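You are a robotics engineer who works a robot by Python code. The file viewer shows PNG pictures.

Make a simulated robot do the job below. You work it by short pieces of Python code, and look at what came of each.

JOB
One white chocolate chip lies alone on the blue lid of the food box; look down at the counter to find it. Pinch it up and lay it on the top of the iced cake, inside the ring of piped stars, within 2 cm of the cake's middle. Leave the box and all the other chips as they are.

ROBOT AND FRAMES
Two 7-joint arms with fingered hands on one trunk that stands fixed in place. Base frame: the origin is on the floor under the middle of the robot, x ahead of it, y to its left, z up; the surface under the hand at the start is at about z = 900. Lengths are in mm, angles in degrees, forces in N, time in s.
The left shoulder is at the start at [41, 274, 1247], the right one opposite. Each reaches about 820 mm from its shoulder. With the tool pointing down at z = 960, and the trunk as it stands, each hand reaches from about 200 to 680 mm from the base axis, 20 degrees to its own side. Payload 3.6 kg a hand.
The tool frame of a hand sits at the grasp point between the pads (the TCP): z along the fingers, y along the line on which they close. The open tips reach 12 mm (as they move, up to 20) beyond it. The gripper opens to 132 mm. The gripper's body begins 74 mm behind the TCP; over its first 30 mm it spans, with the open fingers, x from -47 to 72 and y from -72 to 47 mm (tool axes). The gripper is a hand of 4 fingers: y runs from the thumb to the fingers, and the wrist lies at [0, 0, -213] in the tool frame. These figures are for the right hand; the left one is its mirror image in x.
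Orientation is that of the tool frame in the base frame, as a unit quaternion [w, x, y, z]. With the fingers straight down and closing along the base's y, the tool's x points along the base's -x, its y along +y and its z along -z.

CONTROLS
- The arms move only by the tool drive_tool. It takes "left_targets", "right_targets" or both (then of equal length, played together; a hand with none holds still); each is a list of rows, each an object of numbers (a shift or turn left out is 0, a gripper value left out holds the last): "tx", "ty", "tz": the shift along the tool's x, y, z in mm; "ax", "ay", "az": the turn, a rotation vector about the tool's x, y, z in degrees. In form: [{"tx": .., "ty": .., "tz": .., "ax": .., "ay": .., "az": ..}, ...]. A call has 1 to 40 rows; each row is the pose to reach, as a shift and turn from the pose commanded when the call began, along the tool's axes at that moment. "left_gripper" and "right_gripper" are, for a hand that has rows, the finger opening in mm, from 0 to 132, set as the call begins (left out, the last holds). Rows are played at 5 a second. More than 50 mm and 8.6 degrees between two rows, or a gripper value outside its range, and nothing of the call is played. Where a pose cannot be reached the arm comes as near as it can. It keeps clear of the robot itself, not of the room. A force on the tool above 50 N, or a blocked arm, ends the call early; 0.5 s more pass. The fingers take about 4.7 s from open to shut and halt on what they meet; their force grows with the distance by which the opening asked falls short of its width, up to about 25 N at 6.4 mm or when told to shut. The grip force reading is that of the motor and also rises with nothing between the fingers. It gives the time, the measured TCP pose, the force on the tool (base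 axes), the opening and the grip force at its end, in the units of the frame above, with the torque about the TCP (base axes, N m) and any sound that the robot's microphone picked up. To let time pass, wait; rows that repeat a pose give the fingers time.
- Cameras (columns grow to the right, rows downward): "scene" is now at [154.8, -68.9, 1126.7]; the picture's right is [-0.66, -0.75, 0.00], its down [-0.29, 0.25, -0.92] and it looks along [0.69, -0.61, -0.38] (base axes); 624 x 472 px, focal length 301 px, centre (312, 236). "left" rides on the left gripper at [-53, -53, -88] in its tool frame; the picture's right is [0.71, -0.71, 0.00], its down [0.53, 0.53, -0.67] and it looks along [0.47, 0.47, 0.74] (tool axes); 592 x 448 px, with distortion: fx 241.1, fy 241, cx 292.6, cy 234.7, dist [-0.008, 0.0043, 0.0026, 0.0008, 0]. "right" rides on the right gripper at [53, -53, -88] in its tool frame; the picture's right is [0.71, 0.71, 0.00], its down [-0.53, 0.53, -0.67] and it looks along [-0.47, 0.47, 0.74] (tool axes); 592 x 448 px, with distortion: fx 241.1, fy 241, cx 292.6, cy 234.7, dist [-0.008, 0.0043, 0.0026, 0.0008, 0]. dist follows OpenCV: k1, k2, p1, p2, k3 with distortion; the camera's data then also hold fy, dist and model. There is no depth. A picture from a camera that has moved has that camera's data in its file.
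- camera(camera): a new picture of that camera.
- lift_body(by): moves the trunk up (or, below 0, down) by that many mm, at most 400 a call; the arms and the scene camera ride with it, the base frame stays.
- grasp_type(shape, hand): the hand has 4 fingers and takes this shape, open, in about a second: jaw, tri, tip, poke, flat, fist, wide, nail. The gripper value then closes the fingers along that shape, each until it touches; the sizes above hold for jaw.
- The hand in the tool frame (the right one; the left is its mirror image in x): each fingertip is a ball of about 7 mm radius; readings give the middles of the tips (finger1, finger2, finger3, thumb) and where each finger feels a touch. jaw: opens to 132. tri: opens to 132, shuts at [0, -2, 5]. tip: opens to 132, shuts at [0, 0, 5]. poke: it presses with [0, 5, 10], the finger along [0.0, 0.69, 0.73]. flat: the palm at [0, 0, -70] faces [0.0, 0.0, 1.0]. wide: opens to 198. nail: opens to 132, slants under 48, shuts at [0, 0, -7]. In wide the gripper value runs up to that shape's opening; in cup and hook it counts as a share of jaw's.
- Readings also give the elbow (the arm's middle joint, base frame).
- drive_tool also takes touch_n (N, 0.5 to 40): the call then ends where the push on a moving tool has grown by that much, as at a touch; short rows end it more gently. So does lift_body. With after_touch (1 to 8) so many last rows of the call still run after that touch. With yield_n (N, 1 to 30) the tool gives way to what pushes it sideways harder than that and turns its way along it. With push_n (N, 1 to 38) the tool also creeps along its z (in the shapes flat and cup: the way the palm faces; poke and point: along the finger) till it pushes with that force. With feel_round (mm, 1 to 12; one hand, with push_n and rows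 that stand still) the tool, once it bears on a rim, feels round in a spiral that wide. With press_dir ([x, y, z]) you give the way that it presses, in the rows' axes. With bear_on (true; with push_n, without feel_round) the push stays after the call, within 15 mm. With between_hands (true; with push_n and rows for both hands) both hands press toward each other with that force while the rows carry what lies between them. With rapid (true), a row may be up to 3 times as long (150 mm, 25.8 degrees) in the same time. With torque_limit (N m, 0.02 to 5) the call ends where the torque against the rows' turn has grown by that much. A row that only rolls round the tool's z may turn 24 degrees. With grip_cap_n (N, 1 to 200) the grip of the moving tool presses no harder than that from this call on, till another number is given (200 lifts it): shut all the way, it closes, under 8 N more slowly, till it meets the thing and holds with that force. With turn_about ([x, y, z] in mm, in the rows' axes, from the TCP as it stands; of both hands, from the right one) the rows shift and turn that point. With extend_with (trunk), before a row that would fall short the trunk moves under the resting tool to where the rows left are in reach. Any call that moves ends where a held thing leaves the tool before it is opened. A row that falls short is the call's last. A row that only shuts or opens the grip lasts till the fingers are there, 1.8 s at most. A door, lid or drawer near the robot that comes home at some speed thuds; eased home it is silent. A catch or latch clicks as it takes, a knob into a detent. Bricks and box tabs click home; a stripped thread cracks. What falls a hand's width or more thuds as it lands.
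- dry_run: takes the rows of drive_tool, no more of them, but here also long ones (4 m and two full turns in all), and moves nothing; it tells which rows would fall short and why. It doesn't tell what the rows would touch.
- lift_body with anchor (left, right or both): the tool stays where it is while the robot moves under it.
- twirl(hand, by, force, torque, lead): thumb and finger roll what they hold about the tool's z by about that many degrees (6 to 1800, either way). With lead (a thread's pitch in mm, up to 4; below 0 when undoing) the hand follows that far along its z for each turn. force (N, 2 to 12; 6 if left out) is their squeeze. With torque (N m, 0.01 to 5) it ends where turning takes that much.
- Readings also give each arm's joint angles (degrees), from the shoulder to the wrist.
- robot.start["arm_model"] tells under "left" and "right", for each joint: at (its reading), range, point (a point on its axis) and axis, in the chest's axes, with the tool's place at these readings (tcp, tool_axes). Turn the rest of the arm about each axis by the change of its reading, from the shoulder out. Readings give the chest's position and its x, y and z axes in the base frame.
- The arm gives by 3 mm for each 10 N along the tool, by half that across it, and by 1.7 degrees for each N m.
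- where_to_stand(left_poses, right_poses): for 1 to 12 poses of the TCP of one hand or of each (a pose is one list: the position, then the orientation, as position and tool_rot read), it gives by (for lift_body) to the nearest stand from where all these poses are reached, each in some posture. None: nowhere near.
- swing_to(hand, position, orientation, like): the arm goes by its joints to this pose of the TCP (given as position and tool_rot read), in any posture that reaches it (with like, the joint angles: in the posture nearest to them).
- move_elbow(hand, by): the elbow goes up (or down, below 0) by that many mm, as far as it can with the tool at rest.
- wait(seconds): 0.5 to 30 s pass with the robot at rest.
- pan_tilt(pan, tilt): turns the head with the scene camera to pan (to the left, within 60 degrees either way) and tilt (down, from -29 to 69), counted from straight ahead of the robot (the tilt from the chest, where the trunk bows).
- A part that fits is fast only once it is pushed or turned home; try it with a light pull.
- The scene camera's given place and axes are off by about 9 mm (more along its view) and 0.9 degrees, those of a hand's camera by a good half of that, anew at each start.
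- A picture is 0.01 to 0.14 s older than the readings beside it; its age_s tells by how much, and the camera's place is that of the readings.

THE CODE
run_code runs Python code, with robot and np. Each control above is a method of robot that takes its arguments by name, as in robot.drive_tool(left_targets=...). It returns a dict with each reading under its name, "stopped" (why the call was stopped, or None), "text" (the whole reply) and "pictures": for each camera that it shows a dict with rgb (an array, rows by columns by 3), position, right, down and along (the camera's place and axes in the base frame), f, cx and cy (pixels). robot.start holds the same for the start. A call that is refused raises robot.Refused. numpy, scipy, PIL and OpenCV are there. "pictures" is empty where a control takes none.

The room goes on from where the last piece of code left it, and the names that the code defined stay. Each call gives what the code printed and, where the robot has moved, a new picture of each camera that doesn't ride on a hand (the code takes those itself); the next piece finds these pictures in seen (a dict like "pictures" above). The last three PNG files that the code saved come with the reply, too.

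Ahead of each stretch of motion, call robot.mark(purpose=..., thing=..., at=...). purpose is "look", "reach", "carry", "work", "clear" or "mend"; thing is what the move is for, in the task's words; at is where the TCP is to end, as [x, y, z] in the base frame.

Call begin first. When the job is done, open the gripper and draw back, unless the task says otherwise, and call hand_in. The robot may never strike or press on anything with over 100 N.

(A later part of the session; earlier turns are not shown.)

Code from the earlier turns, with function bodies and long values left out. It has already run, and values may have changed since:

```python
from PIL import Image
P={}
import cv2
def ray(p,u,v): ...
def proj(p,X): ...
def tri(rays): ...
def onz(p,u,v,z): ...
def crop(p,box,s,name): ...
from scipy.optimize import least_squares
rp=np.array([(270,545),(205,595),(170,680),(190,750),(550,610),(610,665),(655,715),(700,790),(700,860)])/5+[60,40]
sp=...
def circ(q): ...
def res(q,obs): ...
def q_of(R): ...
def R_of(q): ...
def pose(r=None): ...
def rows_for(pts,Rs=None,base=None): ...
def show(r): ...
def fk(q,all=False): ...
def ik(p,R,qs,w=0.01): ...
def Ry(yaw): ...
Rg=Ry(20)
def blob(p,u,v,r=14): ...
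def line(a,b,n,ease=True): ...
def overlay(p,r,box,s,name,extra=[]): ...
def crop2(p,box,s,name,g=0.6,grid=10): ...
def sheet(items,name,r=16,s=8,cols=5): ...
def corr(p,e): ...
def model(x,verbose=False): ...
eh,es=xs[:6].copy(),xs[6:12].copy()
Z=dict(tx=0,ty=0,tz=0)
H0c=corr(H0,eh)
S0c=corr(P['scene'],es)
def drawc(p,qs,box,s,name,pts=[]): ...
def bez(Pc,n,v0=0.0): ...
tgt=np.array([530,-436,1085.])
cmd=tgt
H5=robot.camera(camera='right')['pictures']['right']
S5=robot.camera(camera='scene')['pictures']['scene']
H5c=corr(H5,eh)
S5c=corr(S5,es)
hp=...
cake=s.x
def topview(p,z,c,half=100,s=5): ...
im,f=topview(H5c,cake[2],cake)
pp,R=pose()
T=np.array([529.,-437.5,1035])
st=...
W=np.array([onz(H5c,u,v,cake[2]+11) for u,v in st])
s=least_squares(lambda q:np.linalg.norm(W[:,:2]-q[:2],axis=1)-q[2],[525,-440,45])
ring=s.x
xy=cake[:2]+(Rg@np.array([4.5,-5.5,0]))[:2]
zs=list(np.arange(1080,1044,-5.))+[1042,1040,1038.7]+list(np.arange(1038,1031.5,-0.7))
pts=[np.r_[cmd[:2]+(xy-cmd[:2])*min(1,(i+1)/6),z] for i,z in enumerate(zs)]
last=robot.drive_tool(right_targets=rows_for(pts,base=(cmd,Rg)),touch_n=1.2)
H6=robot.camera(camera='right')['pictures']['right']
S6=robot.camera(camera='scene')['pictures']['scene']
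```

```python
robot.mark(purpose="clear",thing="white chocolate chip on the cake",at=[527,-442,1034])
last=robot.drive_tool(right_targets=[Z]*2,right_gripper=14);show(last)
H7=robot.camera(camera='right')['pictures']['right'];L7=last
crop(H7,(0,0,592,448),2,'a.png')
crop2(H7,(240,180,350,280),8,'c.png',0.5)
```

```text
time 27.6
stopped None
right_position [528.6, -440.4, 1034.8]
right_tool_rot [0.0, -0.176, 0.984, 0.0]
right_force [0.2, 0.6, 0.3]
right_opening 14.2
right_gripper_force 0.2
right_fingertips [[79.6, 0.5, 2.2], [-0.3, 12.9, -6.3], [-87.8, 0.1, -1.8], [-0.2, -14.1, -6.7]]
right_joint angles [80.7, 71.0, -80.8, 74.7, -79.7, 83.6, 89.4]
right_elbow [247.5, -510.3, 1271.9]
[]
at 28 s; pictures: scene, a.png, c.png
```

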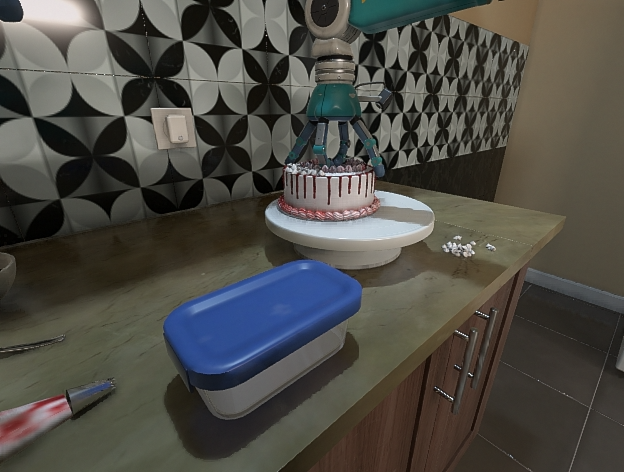

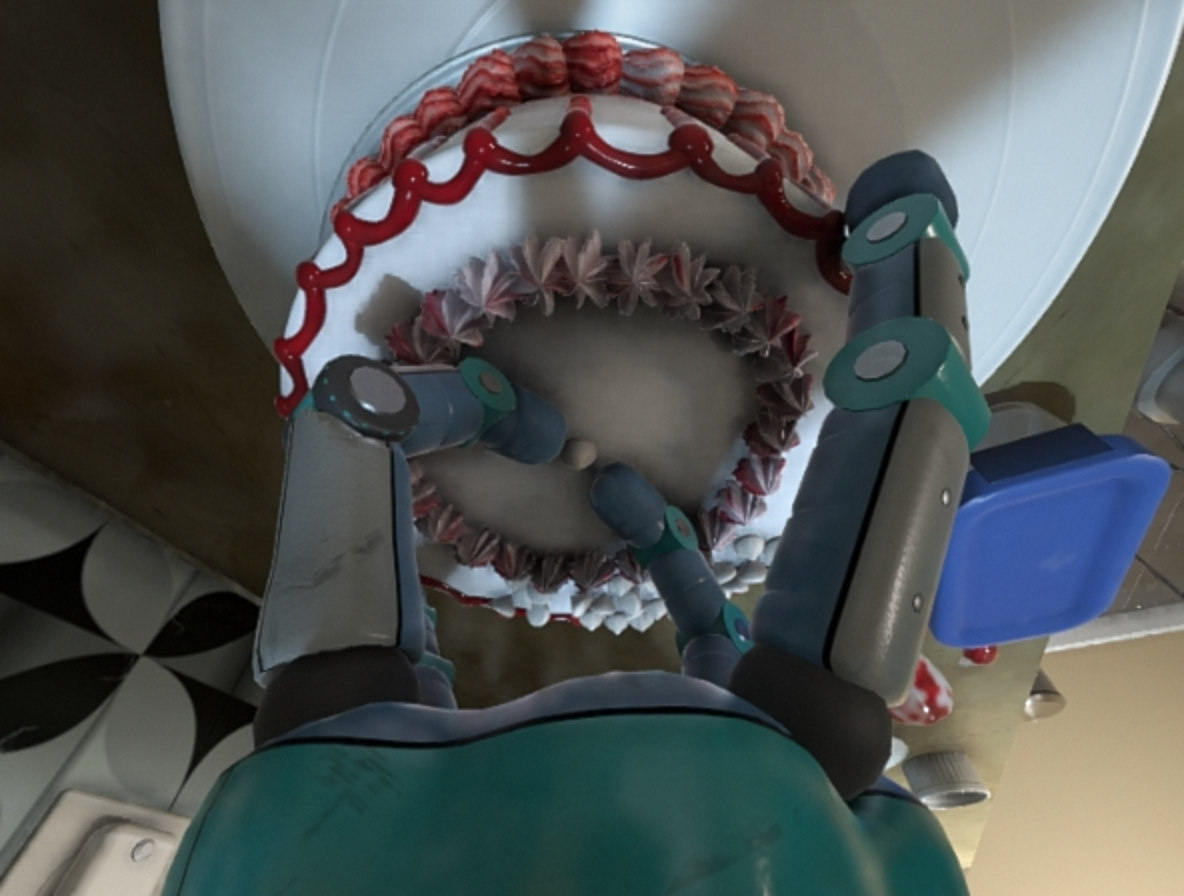

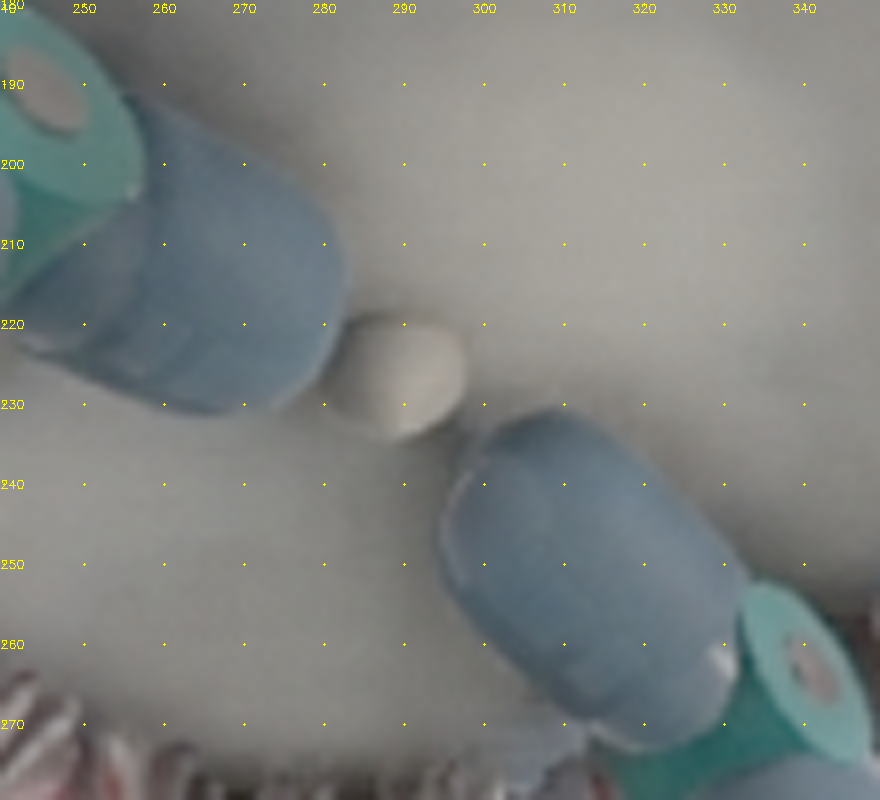

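```python
cmd=np.array([528.8,-441.3,1034.5]);end=np.array([490,-441,1160.])
robot.mark(purpose="clear",thing="iced cake with the chip on it",at=[float(x) for x in end])
pts=[cmd+[0,0,d] for d in (5,13,22,32)]
last=robot.drive_tool(right_targets=rows_for(pts,base=(cmd,Rg)));cmd=pts[-1]
if last['stopped'] is None:
    last=robot.drive_tool(right_targets=rows_for(bez([cmd,cmd+[0,0,40],end+[20,0,-25],end],10,8),base=(cmd,Rg)),right_gripper=80);cmd=end
print(last['text'])
H8=robot.camera(camera='right')['pictures']['right'];S8=robot.camera(camera='scene')['pictures']['scene']
crop(H8,(0,0,592,448),2,'a.png')
im,f=topview(corr(H8,eh),1037,cake)
cv2.circle(im,f(cake),100,(0,255,0),1);cv2.circle(im,f(cake),int(cake[3]*5),(0,255,0),1)
Image.fromarray(im).save('b.png')
print('chip from H7',onz(corr(H7,eh),289,226.5,1037)-cake[:3])
Image.fromarray(np.vstack([P['scene']['rgb'][130:440,130:540],S8['rgb'][130:440,130:540]])).resize((820,1240),Image.LANCZOS).save('c.png')
```

```text
time: 31.4
left_position: [419.5, -10.8, 1179.1]
left_tool_rot: [-0.001, -0.001, 1.0, 0.001]
left_force: [-0.5, 0.9, 0.7]
left_ft_torque: [-0.02, -0.02, 0.03]
left_opening: 131.9
left_gripper_force: 0.1
left_shape: jaw
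left_fingertips: [[-72.8, -0.1, 4.6], [0.0, 73.0, 4.7], [72.7, -0.4, 5.6], [0.0, -73.6, 4.8]]
left_joint angles: [113.1, 27.6, -78.3, 80.8, -65.5, 91.4, -13.1]
left_elbow: [325.2, 260.9, 1374.1]
right_position: [490.5, -440.4, 1159.9]
right_tool_rot: [0.0, -0.176, 0.984, 0.0]
right_force: [0.9, 0.0, 0.3]
right_ft_torque: [0.01, -0.03, -0.01]
right_opening: 79.7
right_gripper_force: 0.0
right_shape: nail
right_fingertips: [[95.8, 0.1, -8.8], [0.5, 46.8, 4.7], [-90.3, 0.0, -4.1], [-0.1, -46.6, 4.9]]
right_joint angles: [91.4, 79.0, -76.2, 80.9, -75.5, 98.3, 92.2]
right_elbow: [217.3, -522.5, 1327.0]
right joints allow a turn about the tool's z of: [80.0, -260.0]
trunk travel left (down, up): [-497.0, 179.0]
chest position: [3.4, 0.1, 1219.3]
chest axes: [[0.9999, 0.0, -0.0115], [0.0, 1.0, 0.0001], [0.0115, -0.0001, 0.9999]]
head pan, tilt: [-41.2, 22.5]
chip from H7 [-2.1 -7.9  1.6]
at 31 s; pictures: scene, a.png, b.png, c.png
```

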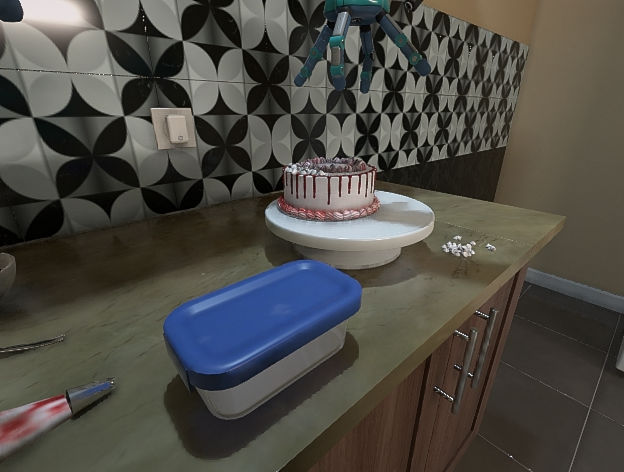

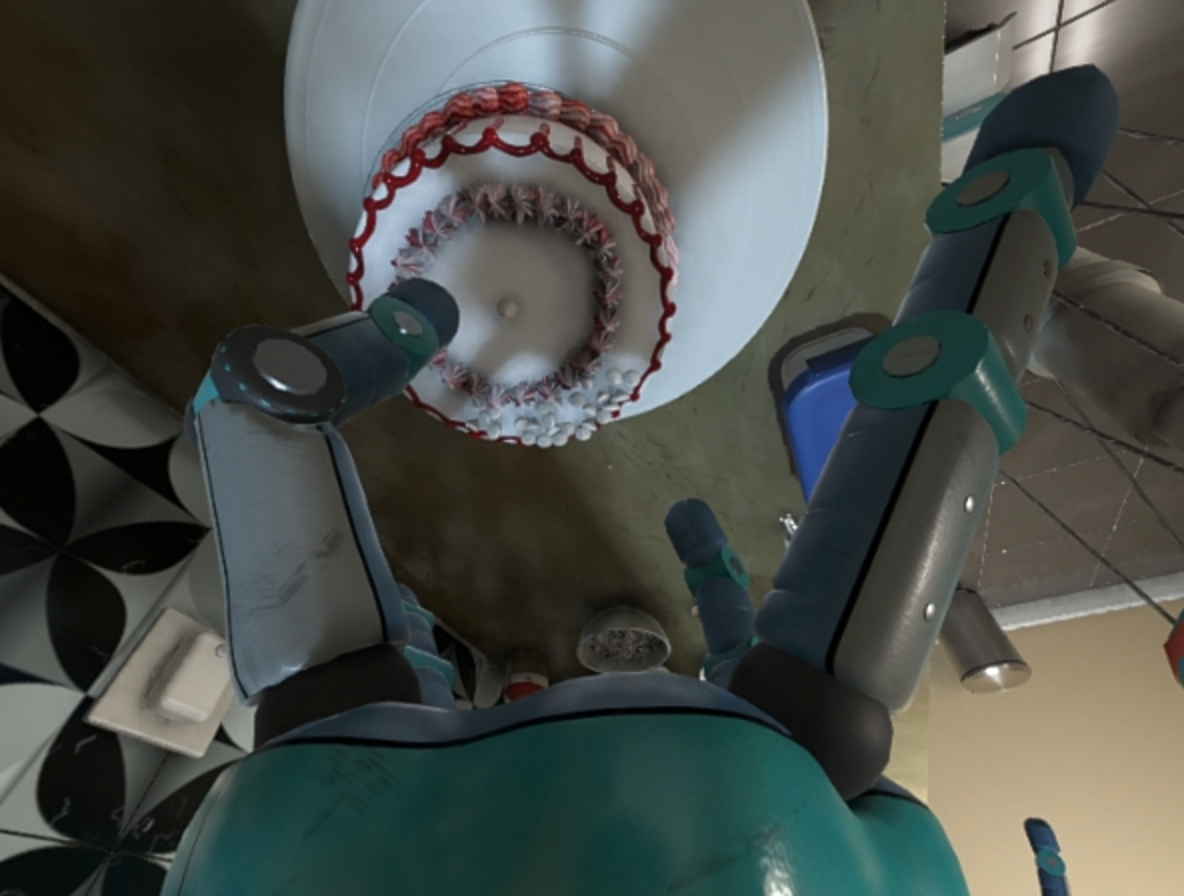

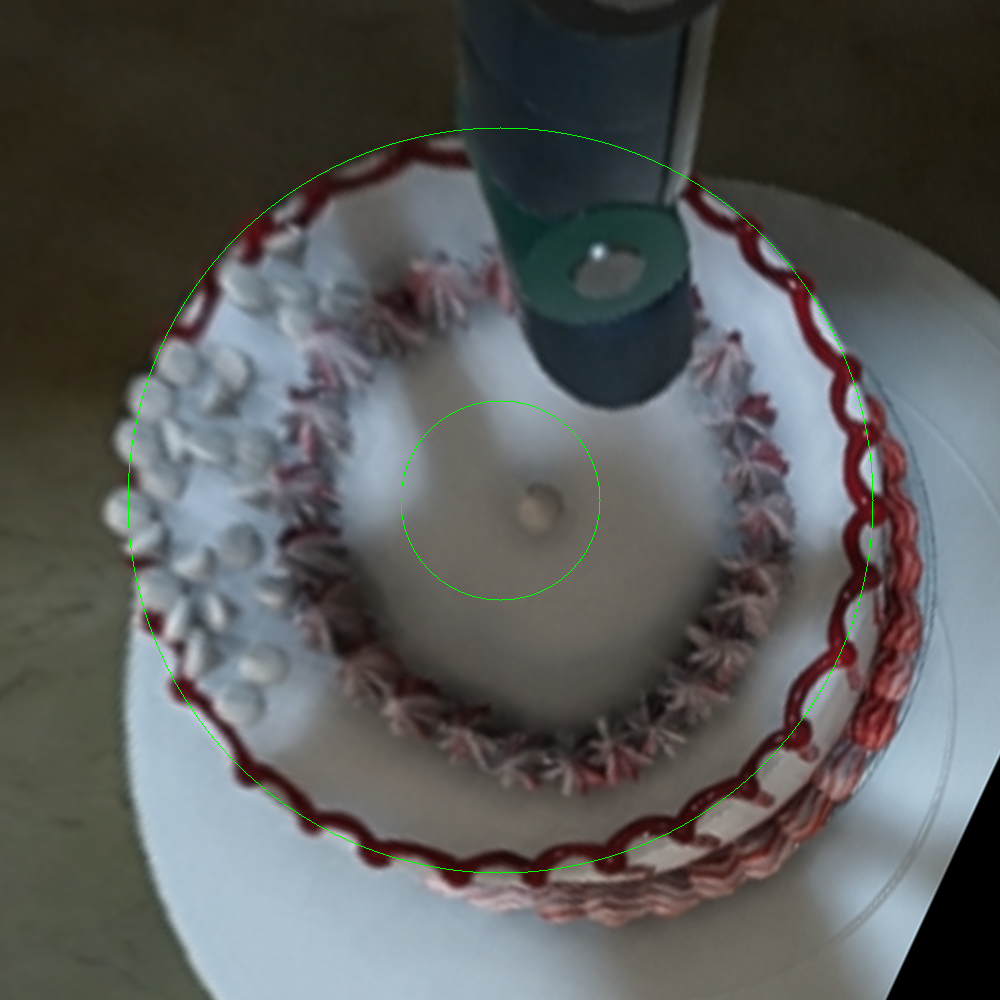

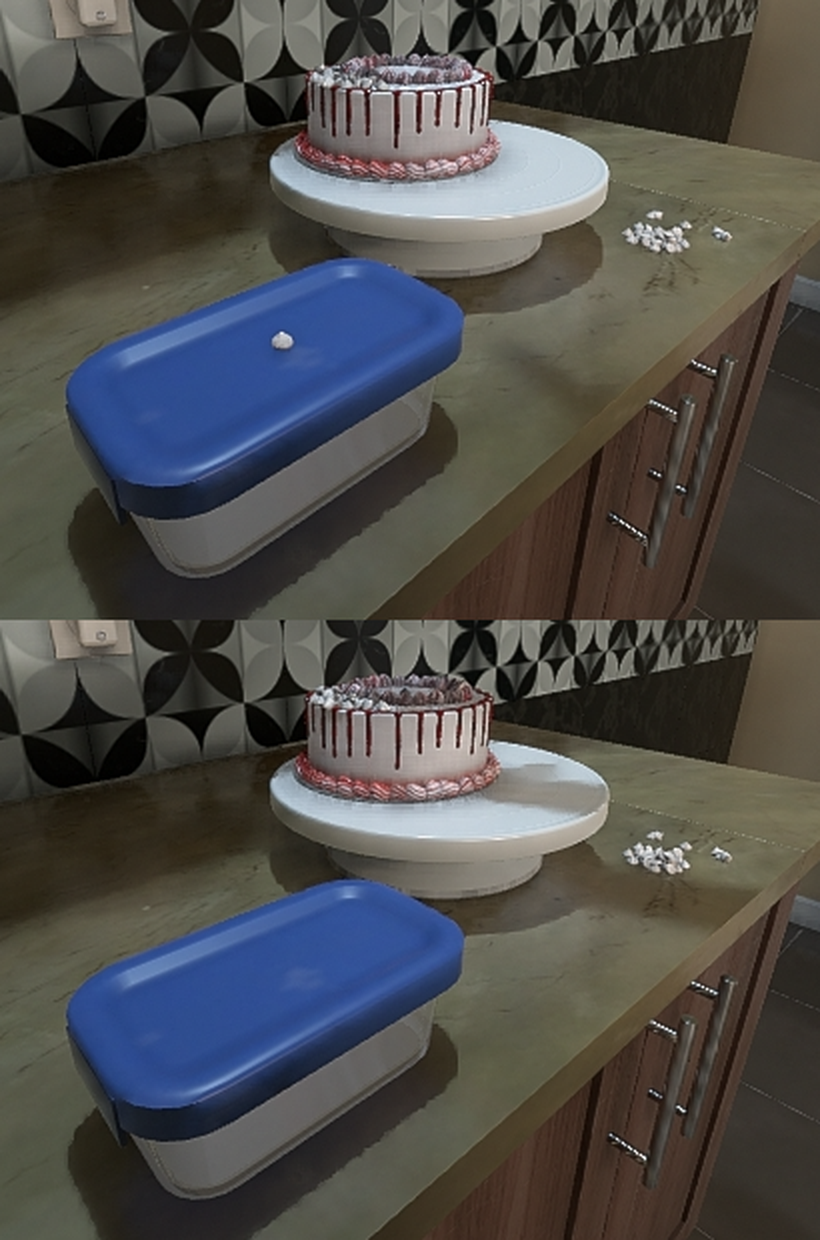

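Request:
hand_in()

```text
Handed in.
```

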